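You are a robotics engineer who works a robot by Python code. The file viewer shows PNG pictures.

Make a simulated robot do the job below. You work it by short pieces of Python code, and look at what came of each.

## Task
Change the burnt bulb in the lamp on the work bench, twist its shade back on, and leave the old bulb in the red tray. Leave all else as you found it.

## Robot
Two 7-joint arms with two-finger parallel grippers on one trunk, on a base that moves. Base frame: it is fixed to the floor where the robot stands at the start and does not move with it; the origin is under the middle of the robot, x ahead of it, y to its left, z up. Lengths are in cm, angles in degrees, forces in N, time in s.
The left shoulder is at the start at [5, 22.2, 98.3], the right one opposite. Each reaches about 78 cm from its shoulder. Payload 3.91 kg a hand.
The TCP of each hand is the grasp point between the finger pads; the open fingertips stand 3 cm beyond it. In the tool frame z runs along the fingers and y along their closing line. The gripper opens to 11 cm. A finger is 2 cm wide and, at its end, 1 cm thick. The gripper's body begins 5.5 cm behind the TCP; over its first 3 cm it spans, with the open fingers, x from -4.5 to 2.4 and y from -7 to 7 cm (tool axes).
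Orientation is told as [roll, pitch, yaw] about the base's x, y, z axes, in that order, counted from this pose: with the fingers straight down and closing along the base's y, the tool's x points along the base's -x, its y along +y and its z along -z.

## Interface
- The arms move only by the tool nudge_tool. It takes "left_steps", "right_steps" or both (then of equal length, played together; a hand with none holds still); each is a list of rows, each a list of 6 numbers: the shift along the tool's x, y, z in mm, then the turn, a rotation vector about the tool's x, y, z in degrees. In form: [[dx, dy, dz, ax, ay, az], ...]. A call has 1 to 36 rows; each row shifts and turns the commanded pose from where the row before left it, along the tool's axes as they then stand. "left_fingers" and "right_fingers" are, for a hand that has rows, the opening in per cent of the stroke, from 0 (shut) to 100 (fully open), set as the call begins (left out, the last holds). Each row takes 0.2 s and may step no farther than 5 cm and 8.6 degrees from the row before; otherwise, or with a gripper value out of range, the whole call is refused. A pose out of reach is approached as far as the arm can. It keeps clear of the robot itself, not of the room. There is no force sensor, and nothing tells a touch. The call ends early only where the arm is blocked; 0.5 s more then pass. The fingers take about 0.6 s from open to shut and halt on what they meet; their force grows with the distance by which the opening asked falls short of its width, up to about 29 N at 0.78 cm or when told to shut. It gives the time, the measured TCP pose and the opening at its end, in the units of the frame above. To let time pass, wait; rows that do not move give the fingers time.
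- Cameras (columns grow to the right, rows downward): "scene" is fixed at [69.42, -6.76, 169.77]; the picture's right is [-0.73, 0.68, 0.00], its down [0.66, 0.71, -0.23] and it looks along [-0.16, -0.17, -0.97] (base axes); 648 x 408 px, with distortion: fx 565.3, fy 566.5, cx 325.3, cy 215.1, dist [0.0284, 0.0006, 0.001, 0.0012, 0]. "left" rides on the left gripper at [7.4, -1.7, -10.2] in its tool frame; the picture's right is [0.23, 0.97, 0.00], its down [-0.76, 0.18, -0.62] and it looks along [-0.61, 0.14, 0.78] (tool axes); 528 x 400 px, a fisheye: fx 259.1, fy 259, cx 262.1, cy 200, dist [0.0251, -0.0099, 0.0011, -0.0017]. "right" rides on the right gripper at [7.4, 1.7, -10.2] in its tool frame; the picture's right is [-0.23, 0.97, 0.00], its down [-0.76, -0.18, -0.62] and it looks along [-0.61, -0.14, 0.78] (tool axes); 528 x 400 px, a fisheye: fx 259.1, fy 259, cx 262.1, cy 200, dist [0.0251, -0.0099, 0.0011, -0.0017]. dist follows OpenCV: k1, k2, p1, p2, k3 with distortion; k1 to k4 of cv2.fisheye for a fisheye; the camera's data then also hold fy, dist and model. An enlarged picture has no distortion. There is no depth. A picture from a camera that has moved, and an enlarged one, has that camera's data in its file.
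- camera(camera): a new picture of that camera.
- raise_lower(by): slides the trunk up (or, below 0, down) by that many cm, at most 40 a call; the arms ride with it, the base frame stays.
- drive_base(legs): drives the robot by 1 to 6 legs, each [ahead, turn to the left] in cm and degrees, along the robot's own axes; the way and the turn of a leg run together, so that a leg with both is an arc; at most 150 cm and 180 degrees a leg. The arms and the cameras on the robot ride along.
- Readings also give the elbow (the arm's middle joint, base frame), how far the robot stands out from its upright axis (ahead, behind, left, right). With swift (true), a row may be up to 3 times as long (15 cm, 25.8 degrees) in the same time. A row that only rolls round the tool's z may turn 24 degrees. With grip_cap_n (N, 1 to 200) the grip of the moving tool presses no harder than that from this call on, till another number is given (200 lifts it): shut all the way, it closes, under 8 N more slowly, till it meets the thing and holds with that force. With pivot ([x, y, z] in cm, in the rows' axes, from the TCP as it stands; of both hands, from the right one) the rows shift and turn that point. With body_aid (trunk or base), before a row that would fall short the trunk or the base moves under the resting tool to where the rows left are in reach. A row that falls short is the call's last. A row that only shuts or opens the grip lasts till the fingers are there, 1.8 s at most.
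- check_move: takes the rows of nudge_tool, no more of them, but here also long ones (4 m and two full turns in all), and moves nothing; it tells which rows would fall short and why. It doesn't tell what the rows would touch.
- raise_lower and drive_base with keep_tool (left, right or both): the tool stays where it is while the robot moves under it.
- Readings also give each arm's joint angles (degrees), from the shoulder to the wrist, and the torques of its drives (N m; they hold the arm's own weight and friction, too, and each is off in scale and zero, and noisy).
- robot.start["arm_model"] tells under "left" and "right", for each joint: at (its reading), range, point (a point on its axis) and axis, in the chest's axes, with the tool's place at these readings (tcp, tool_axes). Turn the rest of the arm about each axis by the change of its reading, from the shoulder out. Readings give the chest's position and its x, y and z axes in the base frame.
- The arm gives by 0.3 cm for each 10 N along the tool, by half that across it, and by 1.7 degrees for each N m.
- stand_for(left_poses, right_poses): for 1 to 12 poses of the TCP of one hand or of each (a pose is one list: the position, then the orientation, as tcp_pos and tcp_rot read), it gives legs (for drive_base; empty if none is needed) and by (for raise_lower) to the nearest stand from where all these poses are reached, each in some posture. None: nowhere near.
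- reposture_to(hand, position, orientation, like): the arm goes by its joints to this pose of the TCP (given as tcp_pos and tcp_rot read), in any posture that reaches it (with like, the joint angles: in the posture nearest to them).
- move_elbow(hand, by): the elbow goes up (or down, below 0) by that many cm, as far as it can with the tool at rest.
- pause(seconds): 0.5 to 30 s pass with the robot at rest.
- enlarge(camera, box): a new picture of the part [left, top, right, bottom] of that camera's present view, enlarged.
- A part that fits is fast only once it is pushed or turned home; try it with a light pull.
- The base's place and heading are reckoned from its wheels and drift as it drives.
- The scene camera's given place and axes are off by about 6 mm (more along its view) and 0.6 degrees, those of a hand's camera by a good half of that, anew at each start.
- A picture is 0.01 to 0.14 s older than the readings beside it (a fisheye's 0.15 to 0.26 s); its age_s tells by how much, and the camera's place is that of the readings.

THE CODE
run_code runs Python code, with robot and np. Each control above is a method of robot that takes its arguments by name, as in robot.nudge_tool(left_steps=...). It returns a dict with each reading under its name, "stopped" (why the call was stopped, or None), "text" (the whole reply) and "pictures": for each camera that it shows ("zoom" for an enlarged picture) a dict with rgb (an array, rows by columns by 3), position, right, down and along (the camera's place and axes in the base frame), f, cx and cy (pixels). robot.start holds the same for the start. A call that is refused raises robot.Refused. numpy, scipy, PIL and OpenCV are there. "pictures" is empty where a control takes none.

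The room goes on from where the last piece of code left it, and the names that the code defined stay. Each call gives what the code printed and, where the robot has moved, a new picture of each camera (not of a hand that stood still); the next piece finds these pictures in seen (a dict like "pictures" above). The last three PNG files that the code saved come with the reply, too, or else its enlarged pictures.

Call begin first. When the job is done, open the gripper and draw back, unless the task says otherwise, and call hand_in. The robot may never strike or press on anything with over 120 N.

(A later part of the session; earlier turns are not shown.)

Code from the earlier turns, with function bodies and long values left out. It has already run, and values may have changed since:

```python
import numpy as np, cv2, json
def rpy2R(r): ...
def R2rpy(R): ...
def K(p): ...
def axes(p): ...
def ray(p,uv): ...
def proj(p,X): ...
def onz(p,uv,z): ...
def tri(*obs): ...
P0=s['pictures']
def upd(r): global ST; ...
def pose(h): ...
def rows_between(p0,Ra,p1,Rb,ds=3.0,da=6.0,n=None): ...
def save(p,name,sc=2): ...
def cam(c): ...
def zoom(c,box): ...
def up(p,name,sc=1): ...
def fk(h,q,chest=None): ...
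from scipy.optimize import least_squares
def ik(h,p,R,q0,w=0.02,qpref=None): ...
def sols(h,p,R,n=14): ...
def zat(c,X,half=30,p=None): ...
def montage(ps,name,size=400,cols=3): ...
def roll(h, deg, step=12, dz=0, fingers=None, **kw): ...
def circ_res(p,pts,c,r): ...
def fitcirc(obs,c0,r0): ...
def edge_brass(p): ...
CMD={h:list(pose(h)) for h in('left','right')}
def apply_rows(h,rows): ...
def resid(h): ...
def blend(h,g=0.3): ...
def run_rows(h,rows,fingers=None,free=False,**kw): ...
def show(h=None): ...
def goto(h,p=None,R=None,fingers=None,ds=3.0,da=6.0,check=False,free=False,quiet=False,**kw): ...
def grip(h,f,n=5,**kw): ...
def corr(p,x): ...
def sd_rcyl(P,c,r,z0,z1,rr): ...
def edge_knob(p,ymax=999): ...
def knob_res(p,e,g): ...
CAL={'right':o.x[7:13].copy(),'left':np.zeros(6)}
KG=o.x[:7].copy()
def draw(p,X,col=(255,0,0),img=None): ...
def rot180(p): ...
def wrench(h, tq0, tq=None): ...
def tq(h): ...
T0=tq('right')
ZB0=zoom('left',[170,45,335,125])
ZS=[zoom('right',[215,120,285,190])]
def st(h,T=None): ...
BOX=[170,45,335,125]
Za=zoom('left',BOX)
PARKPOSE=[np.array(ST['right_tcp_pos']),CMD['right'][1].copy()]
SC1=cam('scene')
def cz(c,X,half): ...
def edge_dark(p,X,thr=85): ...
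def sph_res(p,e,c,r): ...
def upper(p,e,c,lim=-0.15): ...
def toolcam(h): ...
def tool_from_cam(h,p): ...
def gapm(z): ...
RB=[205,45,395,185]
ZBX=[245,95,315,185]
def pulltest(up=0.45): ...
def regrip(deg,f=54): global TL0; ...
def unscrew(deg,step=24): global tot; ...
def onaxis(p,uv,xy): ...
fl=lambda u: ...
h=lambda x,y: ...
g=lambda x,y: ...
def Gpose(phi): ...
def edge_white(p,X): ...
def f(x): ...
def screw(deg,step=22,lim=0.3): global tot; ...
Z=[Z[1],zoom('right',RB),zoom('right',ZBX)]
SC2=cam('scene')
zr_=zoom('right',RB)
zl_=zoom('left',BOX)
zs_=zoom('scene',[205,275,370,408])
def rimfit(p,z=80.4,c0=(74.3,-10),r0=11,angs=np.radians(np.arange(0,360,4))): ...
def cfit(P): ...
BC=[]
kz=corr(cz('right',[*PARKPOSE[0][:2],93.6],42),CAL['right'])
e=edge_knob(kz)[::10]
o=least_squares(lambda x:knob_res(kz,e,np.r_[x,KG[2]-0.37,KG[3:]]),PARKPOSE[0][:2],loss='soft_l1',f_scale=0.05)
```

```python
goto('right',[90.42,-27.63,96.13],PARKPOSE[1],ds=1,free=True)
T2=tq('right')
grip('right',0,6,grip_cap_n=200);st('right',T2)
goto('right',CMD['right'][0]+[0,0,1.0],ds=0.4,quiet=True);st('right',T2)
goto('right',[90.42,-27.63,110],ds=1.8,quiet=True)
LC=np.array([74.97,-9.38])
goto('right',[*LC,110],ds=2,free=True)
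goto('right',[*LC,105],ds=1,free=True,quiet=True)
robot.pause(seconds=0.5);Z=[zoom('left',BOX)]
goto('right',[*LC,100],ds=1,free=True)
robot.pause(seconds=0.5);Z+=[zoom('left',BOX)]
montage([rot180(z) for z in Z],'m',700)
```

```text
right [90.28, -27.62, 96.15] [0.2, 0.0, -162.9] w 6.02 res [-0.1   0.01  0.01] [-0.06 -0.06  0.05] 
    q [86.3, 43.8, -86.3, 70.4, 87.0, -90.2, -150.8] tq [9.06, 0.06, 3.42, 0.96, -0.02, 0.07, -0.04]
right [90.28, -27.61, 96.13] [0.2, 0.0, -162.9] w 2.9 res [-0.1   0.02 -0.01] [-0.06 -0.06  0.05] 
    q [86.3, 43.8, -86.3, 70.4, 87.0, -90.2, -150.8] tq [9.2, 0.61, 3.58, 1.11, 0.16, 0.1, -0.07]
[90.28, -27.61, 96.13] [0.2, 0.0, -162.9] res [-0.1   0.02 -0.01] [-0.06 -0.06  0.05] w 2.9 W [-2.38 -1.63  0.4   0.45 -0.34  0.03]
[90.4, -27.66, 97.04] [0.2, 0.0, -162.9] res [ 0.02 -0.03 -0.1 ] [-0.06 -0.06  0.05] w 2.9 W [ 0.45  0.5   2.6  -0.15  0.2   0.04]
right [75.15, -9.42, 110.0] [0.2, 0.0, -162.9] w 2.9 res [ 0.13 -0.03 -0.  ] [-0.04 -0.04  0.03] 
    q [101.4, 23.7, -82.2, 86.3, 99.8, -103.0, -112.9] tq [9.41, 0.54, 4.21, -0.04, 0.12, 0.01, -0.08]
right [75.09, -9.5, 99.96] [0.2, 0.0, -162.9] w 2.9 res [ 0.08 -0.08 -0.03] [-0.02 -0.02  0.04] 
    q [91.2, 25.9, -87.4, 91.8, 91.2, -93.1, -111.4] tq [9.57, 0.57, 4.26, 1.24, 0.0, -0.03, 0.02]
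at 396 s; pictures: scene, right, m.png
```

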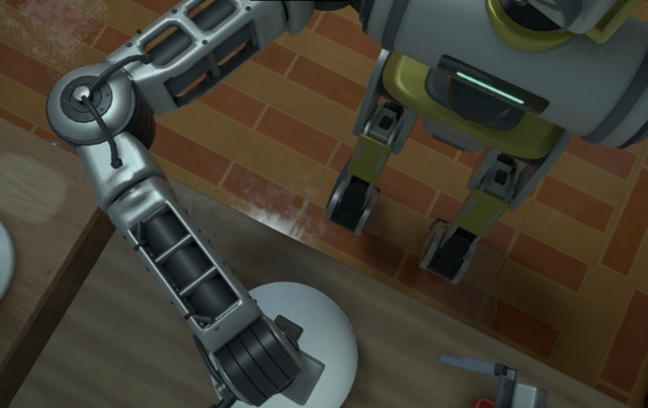

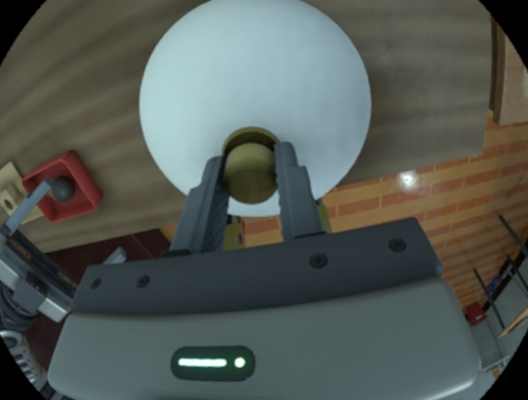

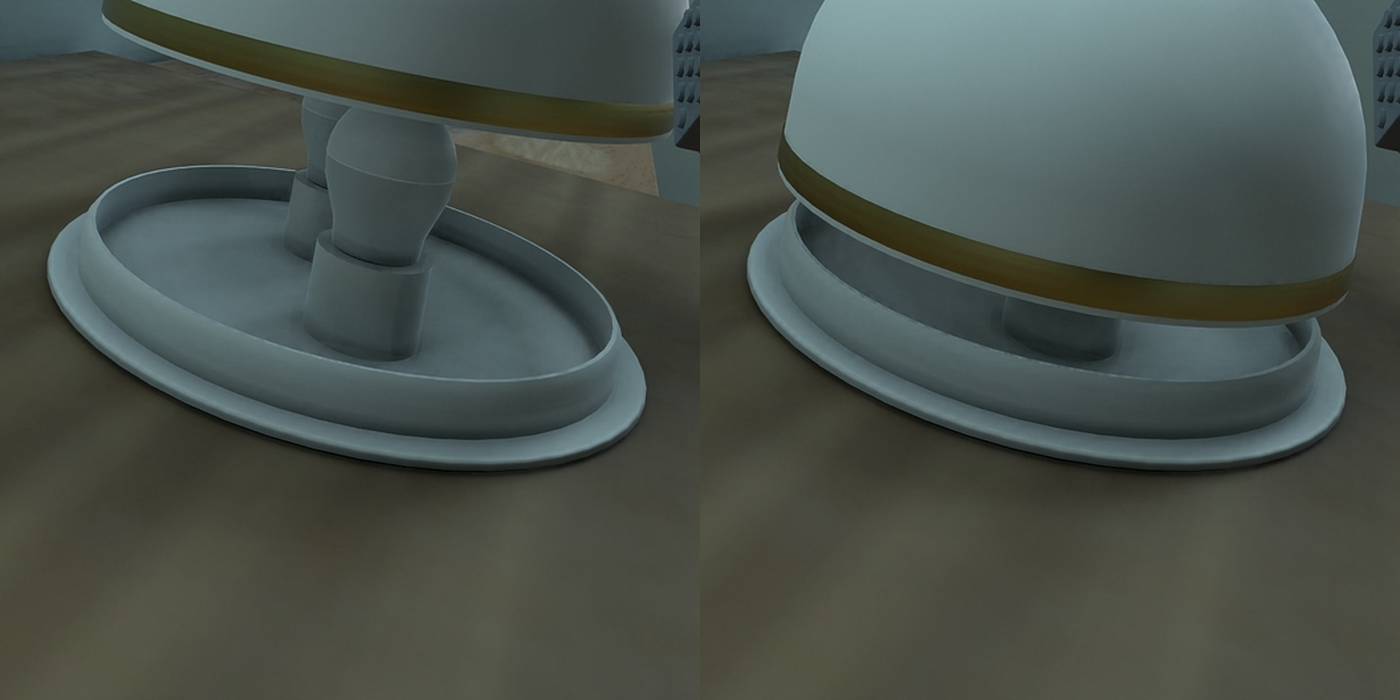

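```python
goto('right',[*LC,99.2],ds=0.5,free=True);robot.pause(seconds=0.5)
Zn=zoom('left',BOX)
def brassfit(z,zh,c0=(75,-9.4),r0=10.2):
    # top edge of the brass band -> circle at the given height
    p=corr(z,CAL['left']);im=cv2.GaussianBlur(z['rgb'].astype(float),(0,0),0.8);yb=im[...,1]-im[...,2];pts=[]
    for x in range(20,510,6):
        ys=np.where(yb[:,x]>22)[0]
        if len(ys)>6 and ys.max()-ys.min()<45: pts.append((x,ys.max()+0.5))
    X=onz(p,pts,zh)[:,:2];return cfit(X)
for z,zh in((Za,99.23),(Zn,99.2)):
    pts=rimfit(corr(z,CAL['left']),z=80.25,c0=(75.1,-9.4),angs=np.radians(np.arange(40,200,4)))
    print('shade',brassfit(z,zh-14.75),'base',cfit(pts[:,1:]))
montage([rot180(Za),rot180(Zn)],'m',792)
```

```text
right [74.96, -9.44, 99.05] [0.2, 0.0, -162.9] w 2.9 res [-0.01 -0.04 -0.11] [-0.01 -0.01  0.03] 
    q [90.4, 25.9, -87.8, 91.9, 90.4, -92.4, -111.2] tq [9.42, -0.07, 4.2, 1.27, 0.0, 0.05, -0.01]
shade (array([74.39, -8.13, 10.01]), 64, np.float64(0.035)) base (array([75.46, -9.52, 10.87]), 35, np.float64(0.04))
shade (array([74.65, -8.65, 10.25]), 64, np.float64(0.038)) base (array([75.43, -9.62, 10.92]), 40, np.float64(0.053))
at 398 s; pictures: scene, right, m.png
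```

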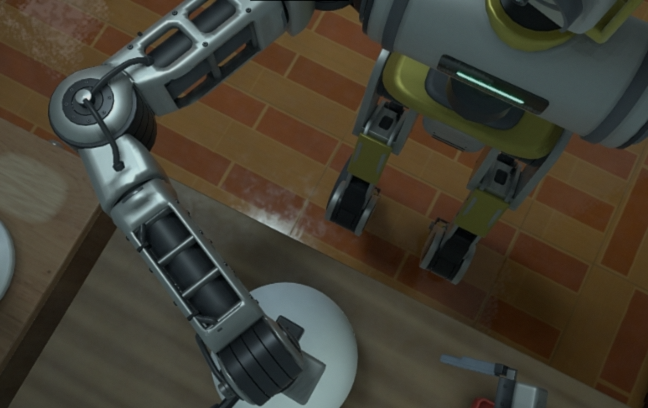

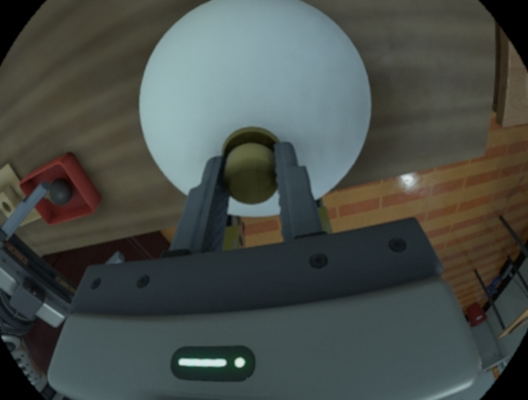

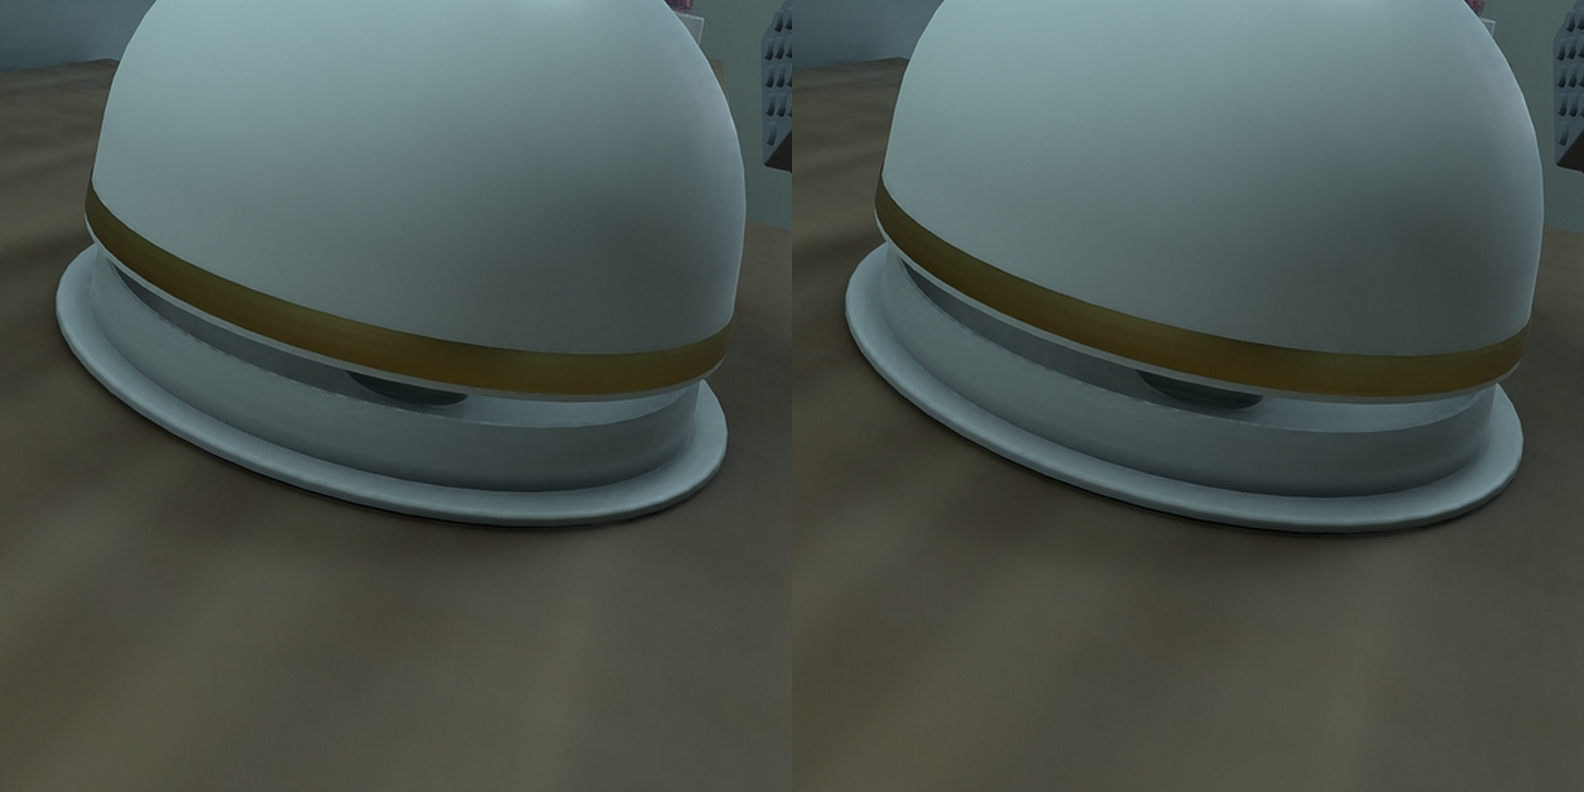

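```python
goto('right',[75.02,-9.35,99.0],quiet=True)
T3=tq('right')
for z in(98.6,98.3,98.0,97.7,97.45,97.25,97.1,96.95,96.8,96.65):
    goto('right',[75.02,-9.35,z],ds=0.3,quiet=True);print(z,end=' ');st('right',T3)
    if wrench('right',T3)[2]<-4.5:break
Zn=zoom('left',BOX);print(gapm(Zn))
montage([rot180(Zn)[150:380]],'m',1056,1)
```

```text
98.6 [75.11, -9.24, 98.77] [0.2, 0.0, -162.9] res [0.09 0.11 0.17] [-0.01 -0.01  0.03] w 2.9 W [-0.55  0.32  0.19 -0.11 -0.08 -0.04]
98.3 [75.04, -9.26, 98.39] [0.2, 0.0, -162.9] res [0.02 0.09 0.09] [-0.01 -0.01  0.03] w 2.9 W [-0.4  -1.56  0.39  0.28 -0.08  0.02]
98.0 [75.09, -9.25, 98.1] [0.2, 0.0, -162.9] res [0.07 0.1  0.1 ] [-0.01 -0.01  0.03] w 2.9 W [-0.57 -1.25  0.15  0.19 -0.08 -0.  ]
97.7 [75.03, -9.2, 97.84] [0.2, 0.0, -162.9] res [0.01 0.15 0.14] [-0.01 -0.01  0.03] w 2.9 W [ 0.65  1.08  0.06 -0.23  0.14  0.02]
97.45 [75.15, -9.3, 97.52] [0.2, 0.0, -162.9] res [0.13 0.05 0.07] [-0.01 -0.01  0.03] w 2.9 W [ 0.26  0.56  0.14 -0.11  0.06  0.03]
97.25 [74.92, -9.35, 97.32] [0.2, 0.0, -162.9] res [-0.1   0.    0.07] [-0.01 -0.01  0.03] w 2.9 W [-1.85 -3.32  0.14  0.62 -0.34 -0.02]
97.1 [74.91, -9.33, 97.28] [0.2, 0.0, -162.9] res [-0.11  0.02  0.18] [-0.01 -0.01  0.03] w 2.9 W [-0.58  0.32  0.02 -0.09 -0.13 -0.04]
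96.95 [74.92, -9.27, 97.09] [0.2, 0.0, -162.9] res [-0.1   0.08  0.14] [-0.01 -0.01  0.03] w 2.9 W [ 0.95  1.38  1.08 -0.4   0.34  0.02]
96.8 [74.94, -9.53, 96.89] [-0.3, 0.2, -162.9] res [-0.08 -0.18  0.09] [ 0.52 -0.06  0.03] w 2.9 W [-0.86 -0.06  0.01  0.22 -0.29 -0.05]
96.65 [74.94, -9.52, 96.89] [-0.2, 0.2, -162.9] res [-0.08 -0.17  0.24] [ 0.43 -0.09  0.03] w 2.9 W [ 0.18  4.58 -2.99 -0.32 -0.22 -0.09]
(np.float64(177.23), np.float64(56.53))
at 404 s; pictures: scene, right, m.png
```

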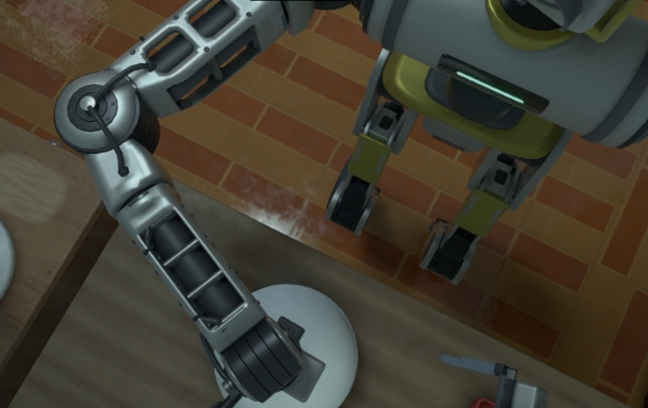

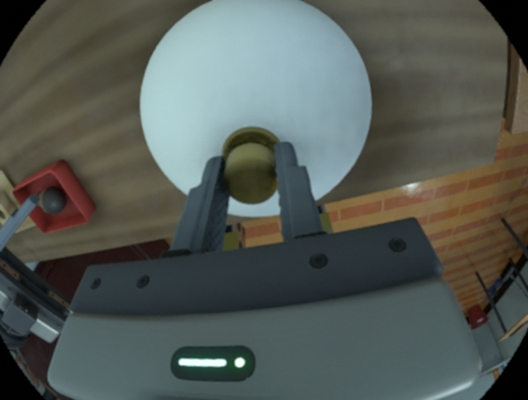

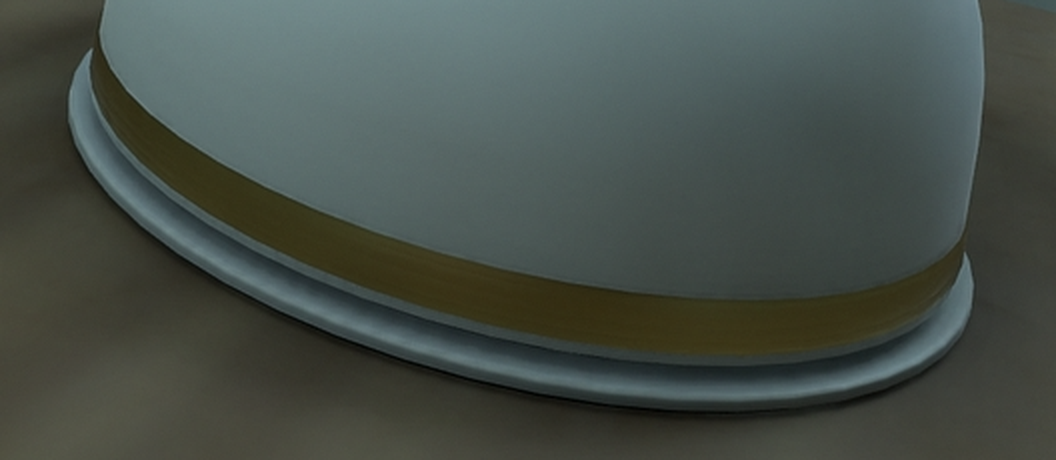

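```python
goto('right',[74.98,-9.42,96.58],quiet=True);st('right',T3)
tw=0;TW=[]
def twist(n,step,lim,dzr=1.45):
    global tw
    for i in range(n):
        roll('right',-step,dz=-dzr*step/360);tw+=step;g=gapm(zoom('left',BOX));t7=tq('right')[6]-T0[6];TW.append((tw,g[1],t7))
        print(tw,'gap',g[0],g[1],'t7 %.2f'%t7,end=' ');st('right',T3)
        if abs(t7)>lim:break
twist(9,8,0.4)
Zn=zoom('left',BOX);montage([rot180(Zn)[150:380]],'m',1056,1)
```

```text
[74.94, -9.53, 96.88] [-0.3, 0.3, -162.9] res [-0.04 -0.11  0.3 ] [ 0.55 -0.15  0.03] w 2.9 W [ 1.42  1.61 -4.55  0.26 -0.28  0.03]
8 gap 177.15 55.76 t7 0.08 [74.94, -9.52, 96.85] [-0.1, 0.0, -171.1] res [-0.04 -0.1   0.3 ] [ 0.28  0.06 -0.17] w 2.9 W [ 3.1   4.38 -3.52 -0.49  0.23 -0.07]
16 gap 176.99 54.98 t7 0.08 [74.94, -9.49, 96.78] [-0.1, -0.1, -179.0] res [-0.04 -0.07  0.26] [ 0.27  0.15 -0.07] w 2.9 W [ 3.41  4.97 -3.37 -0.62  0.39 -0.07]
24 gap 177.34 54.45 t7 0.04 [74.94, -9.49, 96.75] [-0.1, 0.0, 173.0] res [-0.04 -0.07  0.27] [ 0.28  0.03 -0.07] w 2.9 W [ 1.64  3.03 -2.76 -0.58  0.43 -0.03]
32 gap 177.24 53.46 t7 0.03 [74.89, -9.29, 96.64] [-0.1, -0.1, 164.9] res [-0.09  0.13  0.19] [ 0.3   0.12 -0.17] w 2.9 W [ 0.6   1.29 -3.27 -0.2   0.14 -0.02]
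40 gap 176.95 52.68 t7 0.09 [74.89, -9.28, 96.62] [-0.1, 0.0, 156.9] res [-0.09  0.14  0.2 ] [ 0.27  0.01 -0.17] w 2.9 W [ 2.4   3.37 -3.63 -0.3   0.2  -0.08]
48 gap 177.2 51.8 t7 0.06 [74.9, -9.28, 96.59] [-0.1, 0.0, 148.9] res [-0.08  0.14  0.2 ] [ 0.26 -0.01 -0.17] w 2.9 W [ 2.21  3.77 -3.52 -0.43  0.21 -0.05]
56 gap 177.2 50.88 t7 0.08 [74.96, -9.27, 96.74] [-0.1, 0.0, 140.9] res [-0.02  0.15  0.39] [ 0.25 -0.02 -0.17] w 2.9 W [-0.28  1.09 -3.4  -0.16 -0.06 -0.07]
64 gap 177.07 50.21 t7 0.13 [74.96, -9.27, 96.71] [-0.2, -0.1, 132.9] res [-0.02  0.15  0.39] [ 0.39 -0.03 -0.17] w 2.9 W [-0.19  1.28 -3.39 -0.18 -0.05 -0.12]
72 gap 182.37 49.17 t7 0.13 [74.97, -9.26, 96.69] [-0.1, 0.0, 124.9] res [-0.01  0.16  0.4 ] [ 0.23 -0.04 -0.17] w 2.9 W [-0.15  0.91 -3.58 -0.2   0.17 -0.12]
at 409 s; pictures: scene, right, m.png
```

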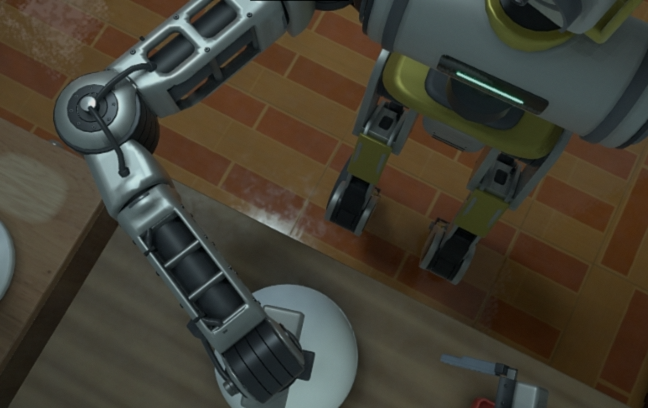

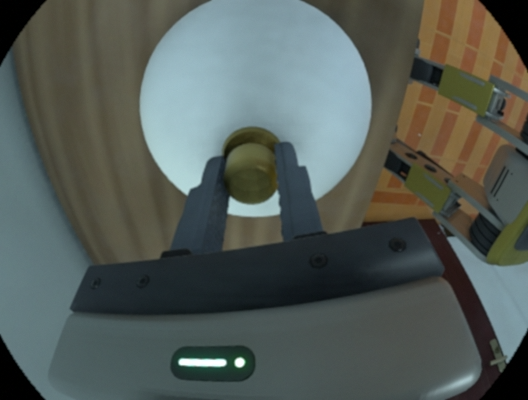

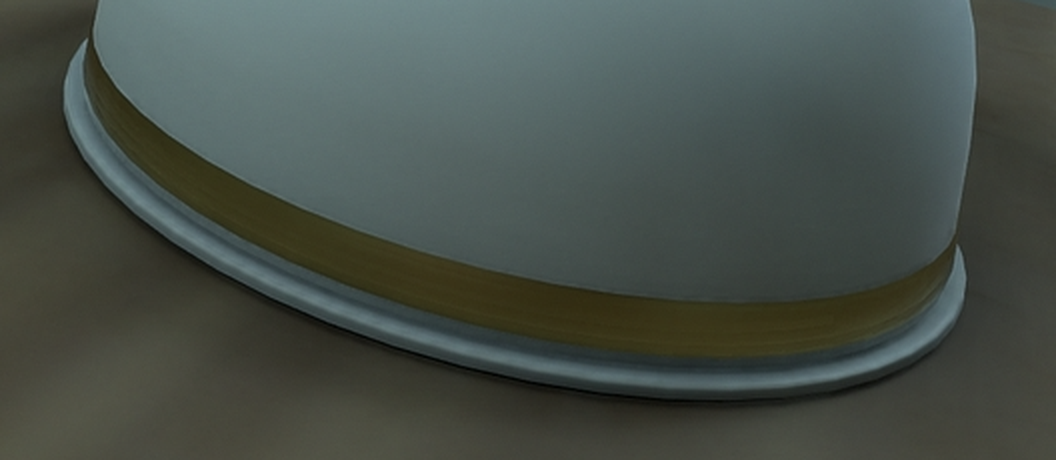

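```python
goto('right',CMD['right'][0]+[0,0,-0.12],quiet=True);st('right',T3)
twist(9,3,0.62)
Zn=zoom('left',BOX);montage([rot180(z)[150:380] for z in(ZB0,Zn)],'m',1056,1)
```

```text
[74.97, -9.26, 96.69] [-0.1, 0.0, 124.9] res [-0.01  0.16  0.52] [ 0.23 -0.04 -0.17] w 2.9 W [ 1.64  3.13 -5.84 -0.36  0.29 -0.08]
75 gap 177.26 49.2 t7 0.26 [74.95, -9.3, 96.67] [-0.1, 0.0, 122.4] res [-0.03  0.12  0.51] [ 0.23 -0.04  0.33] w 2.9 W [ 0.67  2.83 -6.44 -0.33  0.09 -0.25]
78 gap 176.47 48.95 t7 0.34 [74.95, -9.3, 96.66] [-0.1, 0.0, 119.3] res [-0.03  0.12  0.51] [ 0.23 -0.04  0.23] w 2.9 W [-0.17  1.71 -6.77 -0.06 -0.08 -0.33]
81 gap 176.42 48.72 t7 0.39 [74.95, -9.3, 96.65] [-0.1, 0.0, 116.3] res [-0.03  0.12  0.52] [ 0.22 -0.04  0.23] w 2.9 W [-0.41  1.38 -6.67 -0.03 -0.12 -0.38]
84 gap 176.95 48.27 t7 0.44 [74.95, -9.3, 96.64] [-0.1, 0.0, 113.5] res [-0.03  0.12  0.52] [ 0.22 -0.05  0.43] w 2.9 W [-0.47  0.49 -5.29  0.09 -0.04 -0.43]
87 gap 176.47 48.09 t7 0.46 [74.95, -9.3, 96.63] [0.0, 0.1, 110.5] res [-0.03  0.12  0.52] [0.08 0.01 0.43] w 2.9 W [-0.84  0.94 -5.34 -0.03 -0.18 -0.45]
90 gap 176.47 47.73 t7 0.44 [74.95, -9.29, 96.62] [-0.1, 0.0, 107.5] res [-0.03  0.13  0.52] [ 0.21 -0.05  0.43] w 2.9 W [-2.2   1.61 -5.37  0.02 -0.17 -0.43]
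93 gap 176.48 47.67 t7 0.60 [74.91, -9.37, 96.5] [-0.2, 0.1, 104.9] res [-0.07  0.05  0.41] [ 0.13 -0.17  0.83] w 2.96 W [-1.68  0.36 -5.15 -0.01 -0.32 -0.59]
96 gap 176.97 47.54 t7 0.44 [74.92, -9.35, 96.49] [0.0, -0.1, 101.5] res [-0.06  0.07  0.42] [0.27 0.06 0.43] w 2.95 W [-2.   -1.99 -5.13  0.48 -0.26 -0.43]
99 gap 176.42 47.67 t7 0.59 [74.98, -9.19, 96.39] [-0.1, 0.0, 98.9] res [-0.    0.23  0.33] [ 0.19 -0.05  0.83] w 2.95 W [-0.66  2.03 -6.33 -0.31 -0.01 -0.58]
at 414 s; pictures: scene, right, m.png
```

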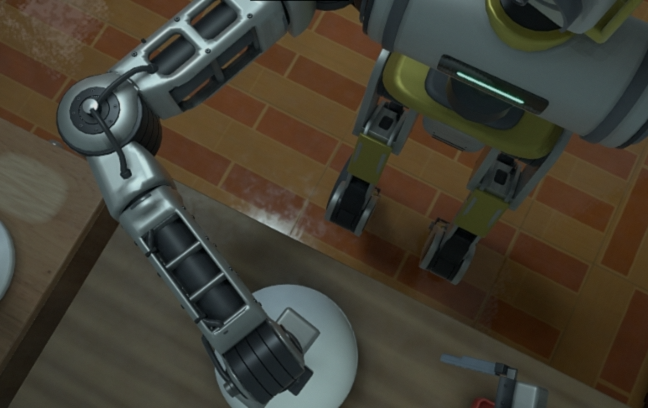

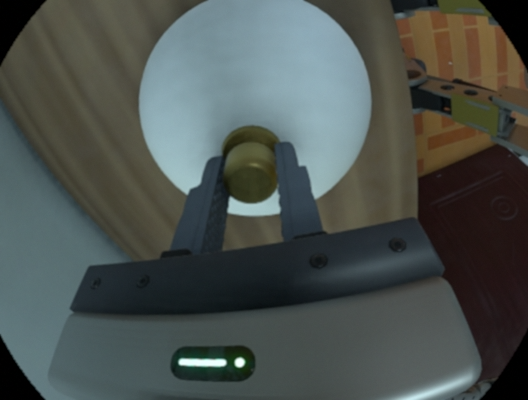

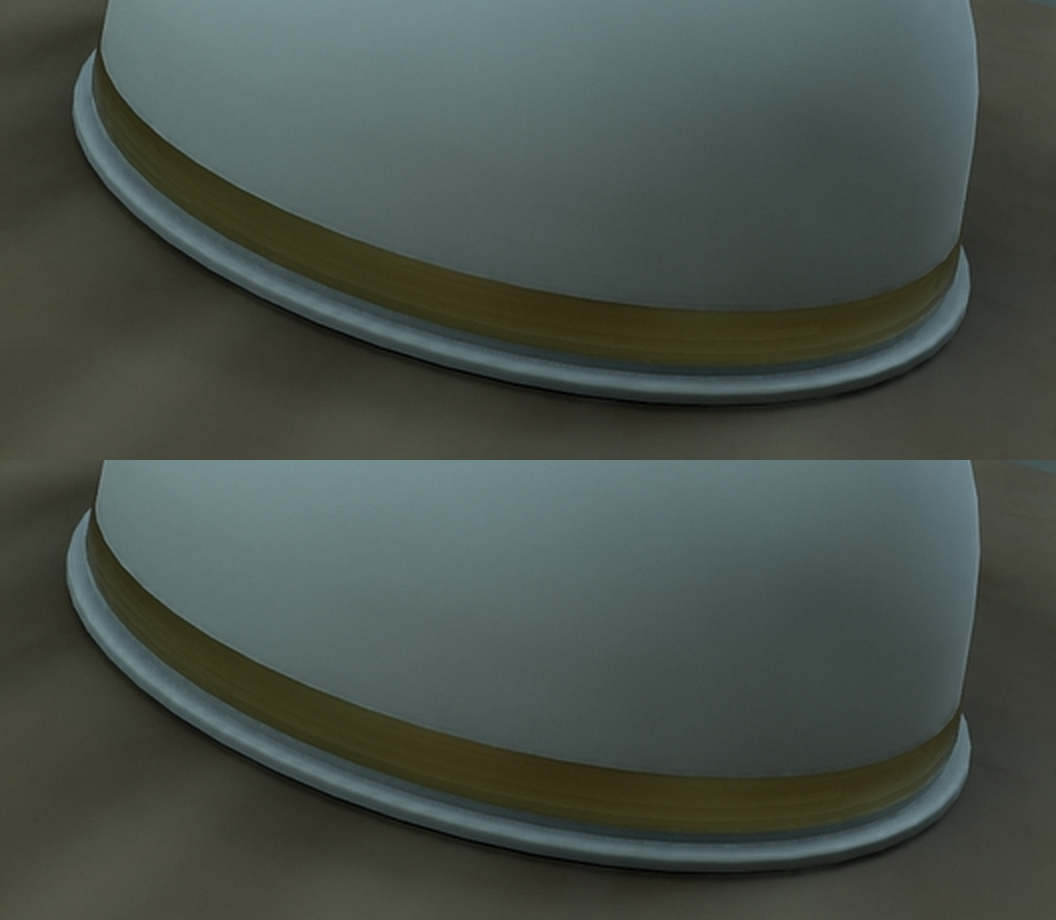

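```python
zn=zoom('right',[215,120,285,190])
montage([ZS[2],zn],'m',700)
g0=gapm(zoom('left',BOX))
for i in range(7):
    goto('right',CMD['right'][0]+[0,0,0.08],quiet=True);print(gapm(zoom('left',BOX)),end=' ');st('right',T3)
    if wrench('right',T3)[2]>2.0:break
```

```text
(np.float64(177.31), np.float64(47.58)) [74.98, -9.19, 96.39] [-0.1, 0.0, 98.6] res [-0.    0.23  0.25] [ 0.19 -0.05  0.53] w 2.91 W [-3.56 -2.29 -2.84  0.19 -0.14 -0.5 ]
(np.float64(177.28), np.float64(47.61)) [74.98, -9.19, 96.39] [-0.1, 0.0, 98.6] res [-0.    0.23  0.17] [ 0.19 -0.05  0.53] w 2.91 W [-3.   -1.47 -3.56  0.1  -0.13 -0.52]
(np.float64(177.1), np.float64(47.65)) [74.98, -9.19, 96.39] [-0.1, 0.0, 98.6] res [-0.    0.23  0.09] [ 0.19 -0.05  0.53] w 2.91 W [-5.23 -5.01 -1.38  0.67 -0.45 -0.54]
(np.float64(177.25), np.float64(47.72)) [74.98, -9.19, 96.39] [-0.1, 0.0, 98.6] res [-0.    0.23  0.01] [ 0.19 -0.05  0.53] w 2.91 W [-2.8  -5.5  -0.01  0.49 -0.18 -0.44]
(np.float64(177.44), np.float64(47.8)) [74.99, -9.22, 96.4] [-0.1, 0.0, 98.3] res [ 0.01  0.2  -0.06] [ 0.19 -0.05  0.23] w 2.91 W [-3.72 -6.55  1.02  0.72 -0.41 -0.27]
(np.float64(178.37), np.float64(47.71)) [74.96, -9.36, 96.47] [-0.1, 0.0, 97.9] res [-0.02  0.06 -0.07] [ 0.19 -0.05 -0.17] w 2.91 W [-4.65 -5.97  2.31  0.82 -0.37 -0.24]
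at 416 s; pictures: scene, m.png
```

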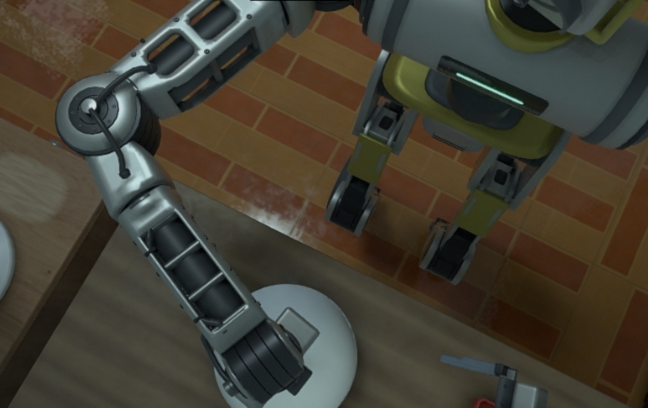

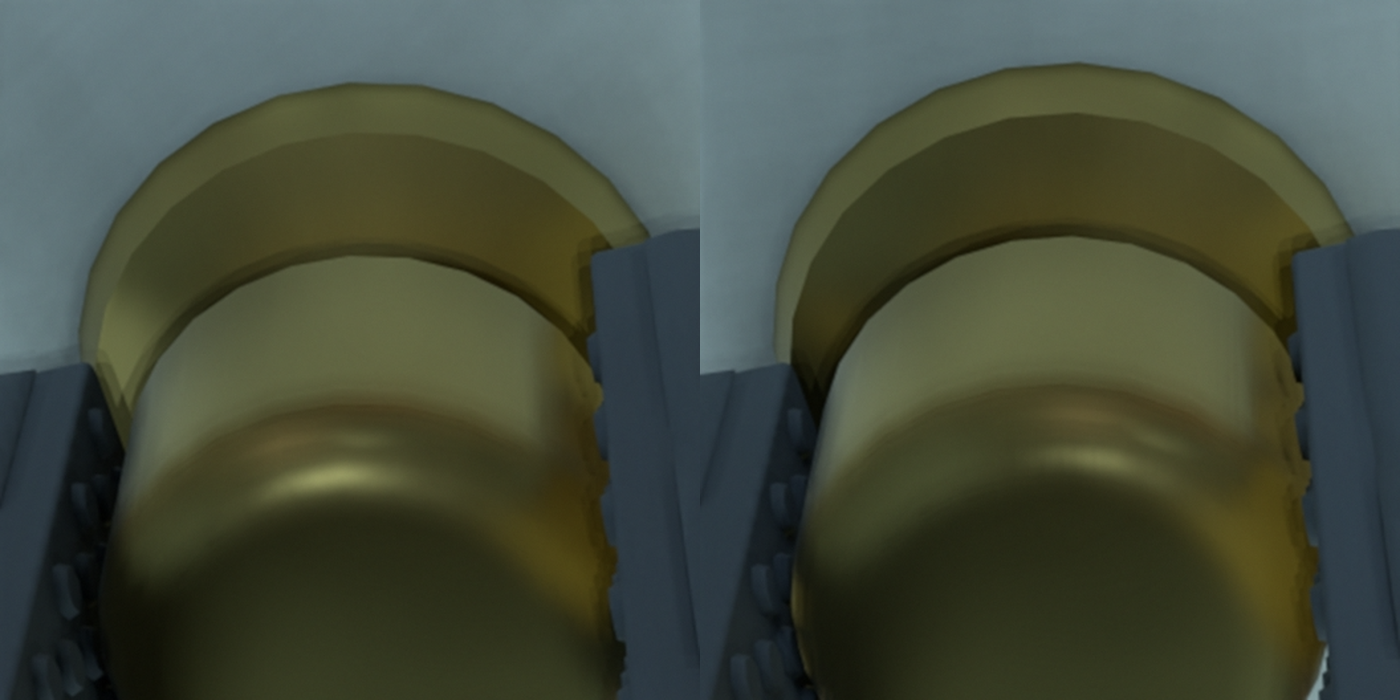

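```python
twist(3,3.7,0.62,dzr=0)
goto('right',CMD['right'][0]+[0,0,-0.2],ds=0.1,quiet=True);st('right',T3)
grip('right',60,5)
goto('right',CMD['right'][0]+[0,0,8],ds=1.2,free=True)
Zn=zoom('left',BOX);print(gapm(Zn))
montage([rot180(z)[150:380] for z in(ZB0,Zn)],'m',1056,1)
```

```text
102.7 gap 179.17 47.62 t7 0.13 [75.02, -9.49, 96.62] [0.1, 0.1, 94.5] res [ 0.04 -0.07  0.08] [0.07 0.14 0.13] w 2.92 W [-1.02 -1.62  2.78  0.18 -0.12 -0.12]
106.4 gap 179.36 47.54 t7 0.10 [74.87, -9.32, 96.42] [-0.1, 0.0, 90.4] res [-0.11  0.1  -0.12] [ 0.18 -0.06 -0.27] w 2.91 W [-2.36 -3.18  3.15  0.47 -0.28 -0.09]
110.10000000000001 gap 178.46 47.65 t7 -0.01 [74.99, -9.32, 96.59] [0.0, 0.0, 86.7] res [0.01 0.1  0.05] [ 0.18  0.04 -0.27] w 2.91 W [-0.45  0.5   3.57 -0.36  0.03  0.02]
[74.99, -9.32, 96.58] [0.0, -0.1, 86.9] res [0.01 0.1  0.24] [ 0.28  0.04 -0.07] w 2.91 W [ 0.48 -0.64 -0.14  0.23  0.06  0.15]
right [74.98, -9.22, 96.33] [0.0, -0.1, 86.9] w 6.65 res [-0.    0.2  -0.01] [ 0.28  0.04 -0.07] 
    q [87.2, 25.8, -88.4, 91.8, 87.5, -90.4, -1.3] tq [9.05, 0.33, 3.8, 1.22, 0.08, -0.03, -0.01]
right [74.92, -9.27, 104.55] [0.0, -0.1, 86.9] w 6.65 res [-0.04  0.11  0.15] [ 0.19  0.03 -0.05] 
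    q [94.2, 25.0, -82.8, 90.2, 93.9, -99.0, -1.4] tq [9.23, -0.15, 3.77, 0.9, 0.13, -0.07, 0.03]
(np.float64(177.49), np.float64(47.58))
at 421 s; pictures: scene, right, m.png
```

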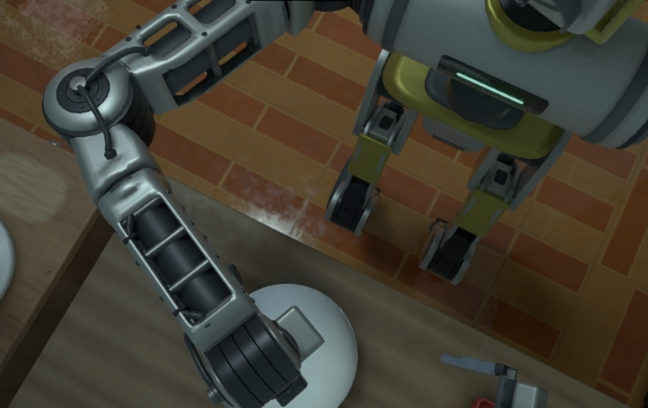

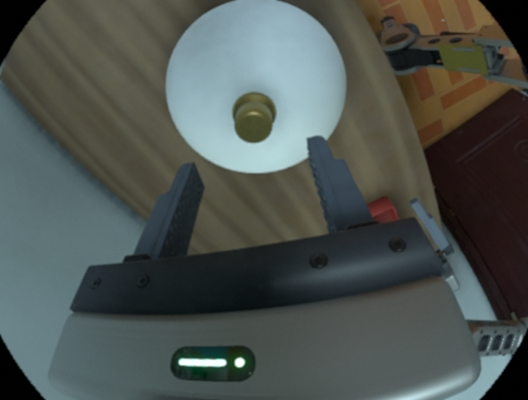

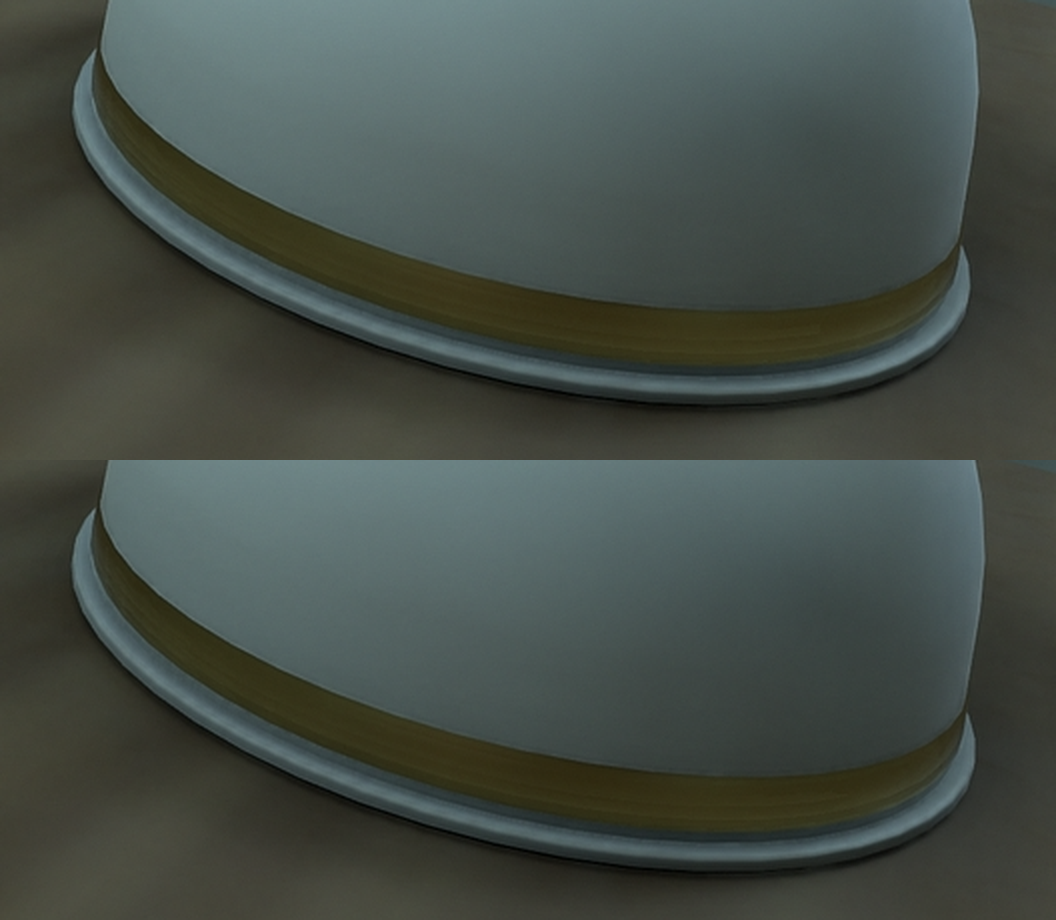

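```python
goto('right',[74,-11,111],[0,0,60],fingers=100,free=True,quiet=True)
goto('right',[66,-27,112],[0,0,20],free=True)
goto('left',[60,13,102],[0,-30,-40],free=True,quiet=True)
goto('left',[56,15,110],[0,0,20],fingers=100,free=True)
upd(robot.pause(seconds=2))
SCF=cam('scene');pl=cam('left')
a=zat('left',[58,30,82],95,pl);b=zat('right',[75,-9.3,86],75)
print('knob shift px', proj(SCF,[74.1,-9.97,95.83]))
montage([a,rot180(b),np.hstack([P0['scene']['rgb'][260:408,200:370],SCF['rgb'][260:408,200:370]])],'m',528)
```

```text
right [66.23, -26.97, 111.95] [0.0, 0.1, 19.9] w 10.99 res [ 0.16  0.02 -0.03] [-0.02  0.07 -0.07] 
    q [110.4, 59.5, -81.1, 125.0, 114.4, -105.1, 69.4] tq [5.78, -1.91, 2.72, -1.63, 0.16, -0.09, -0.08]
left [56.19, 15.07, 110.12] [0.0, 0.4, 19.9] w 11.0 res [0.13 0.05 0.08] [-0.1   0.26 -0.07] 
    q [106.4, 55.4, -83.8, 116.7, 107.8, -103.2, 64.2] tq [10.18, -4.39, 7.9, -1.23, 0.0, 0.07, -0.05]
knob shift px [281.04 356.18]
at 431 s; pictures: scene, right, left, m.png
```

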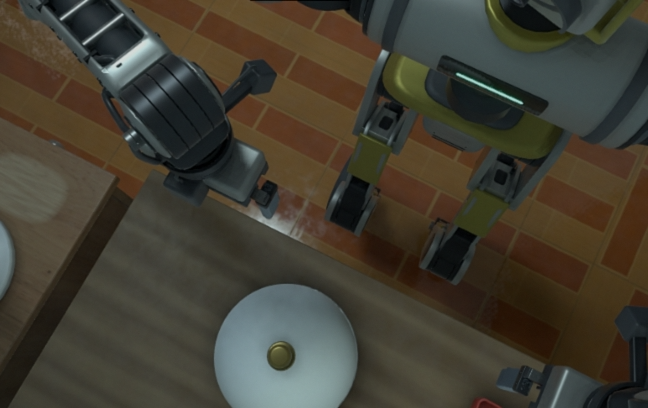

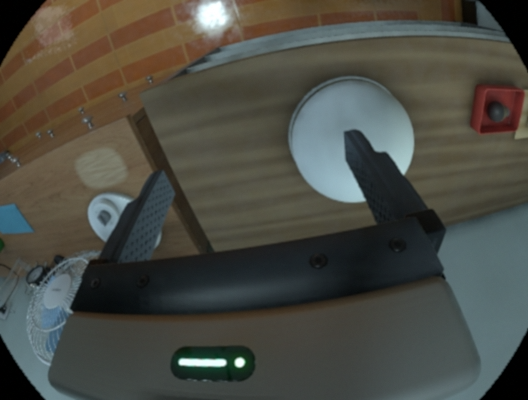

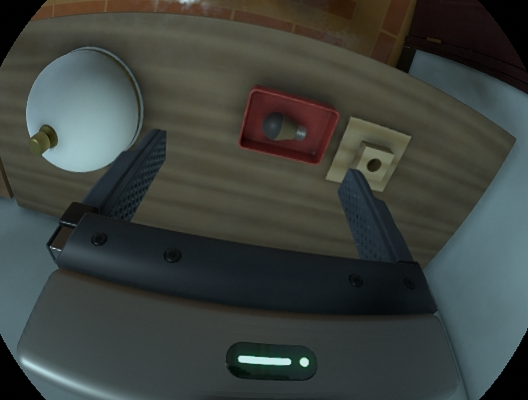

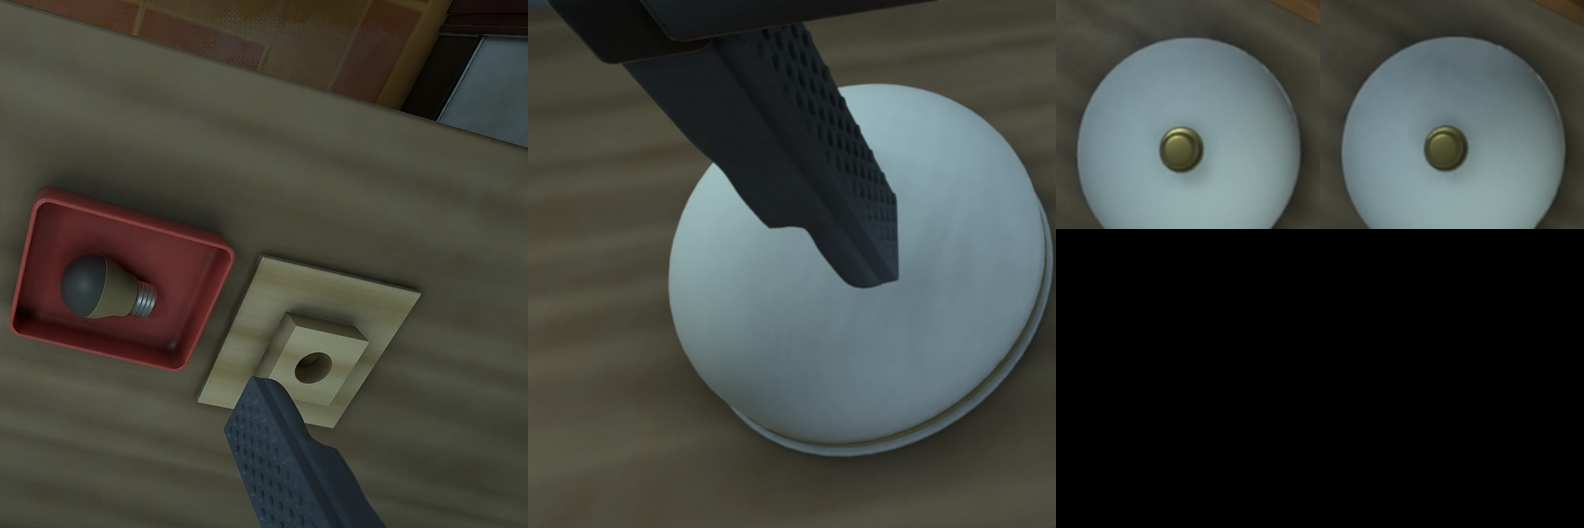

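Request:
hand_in()

```text
Handed in.
```

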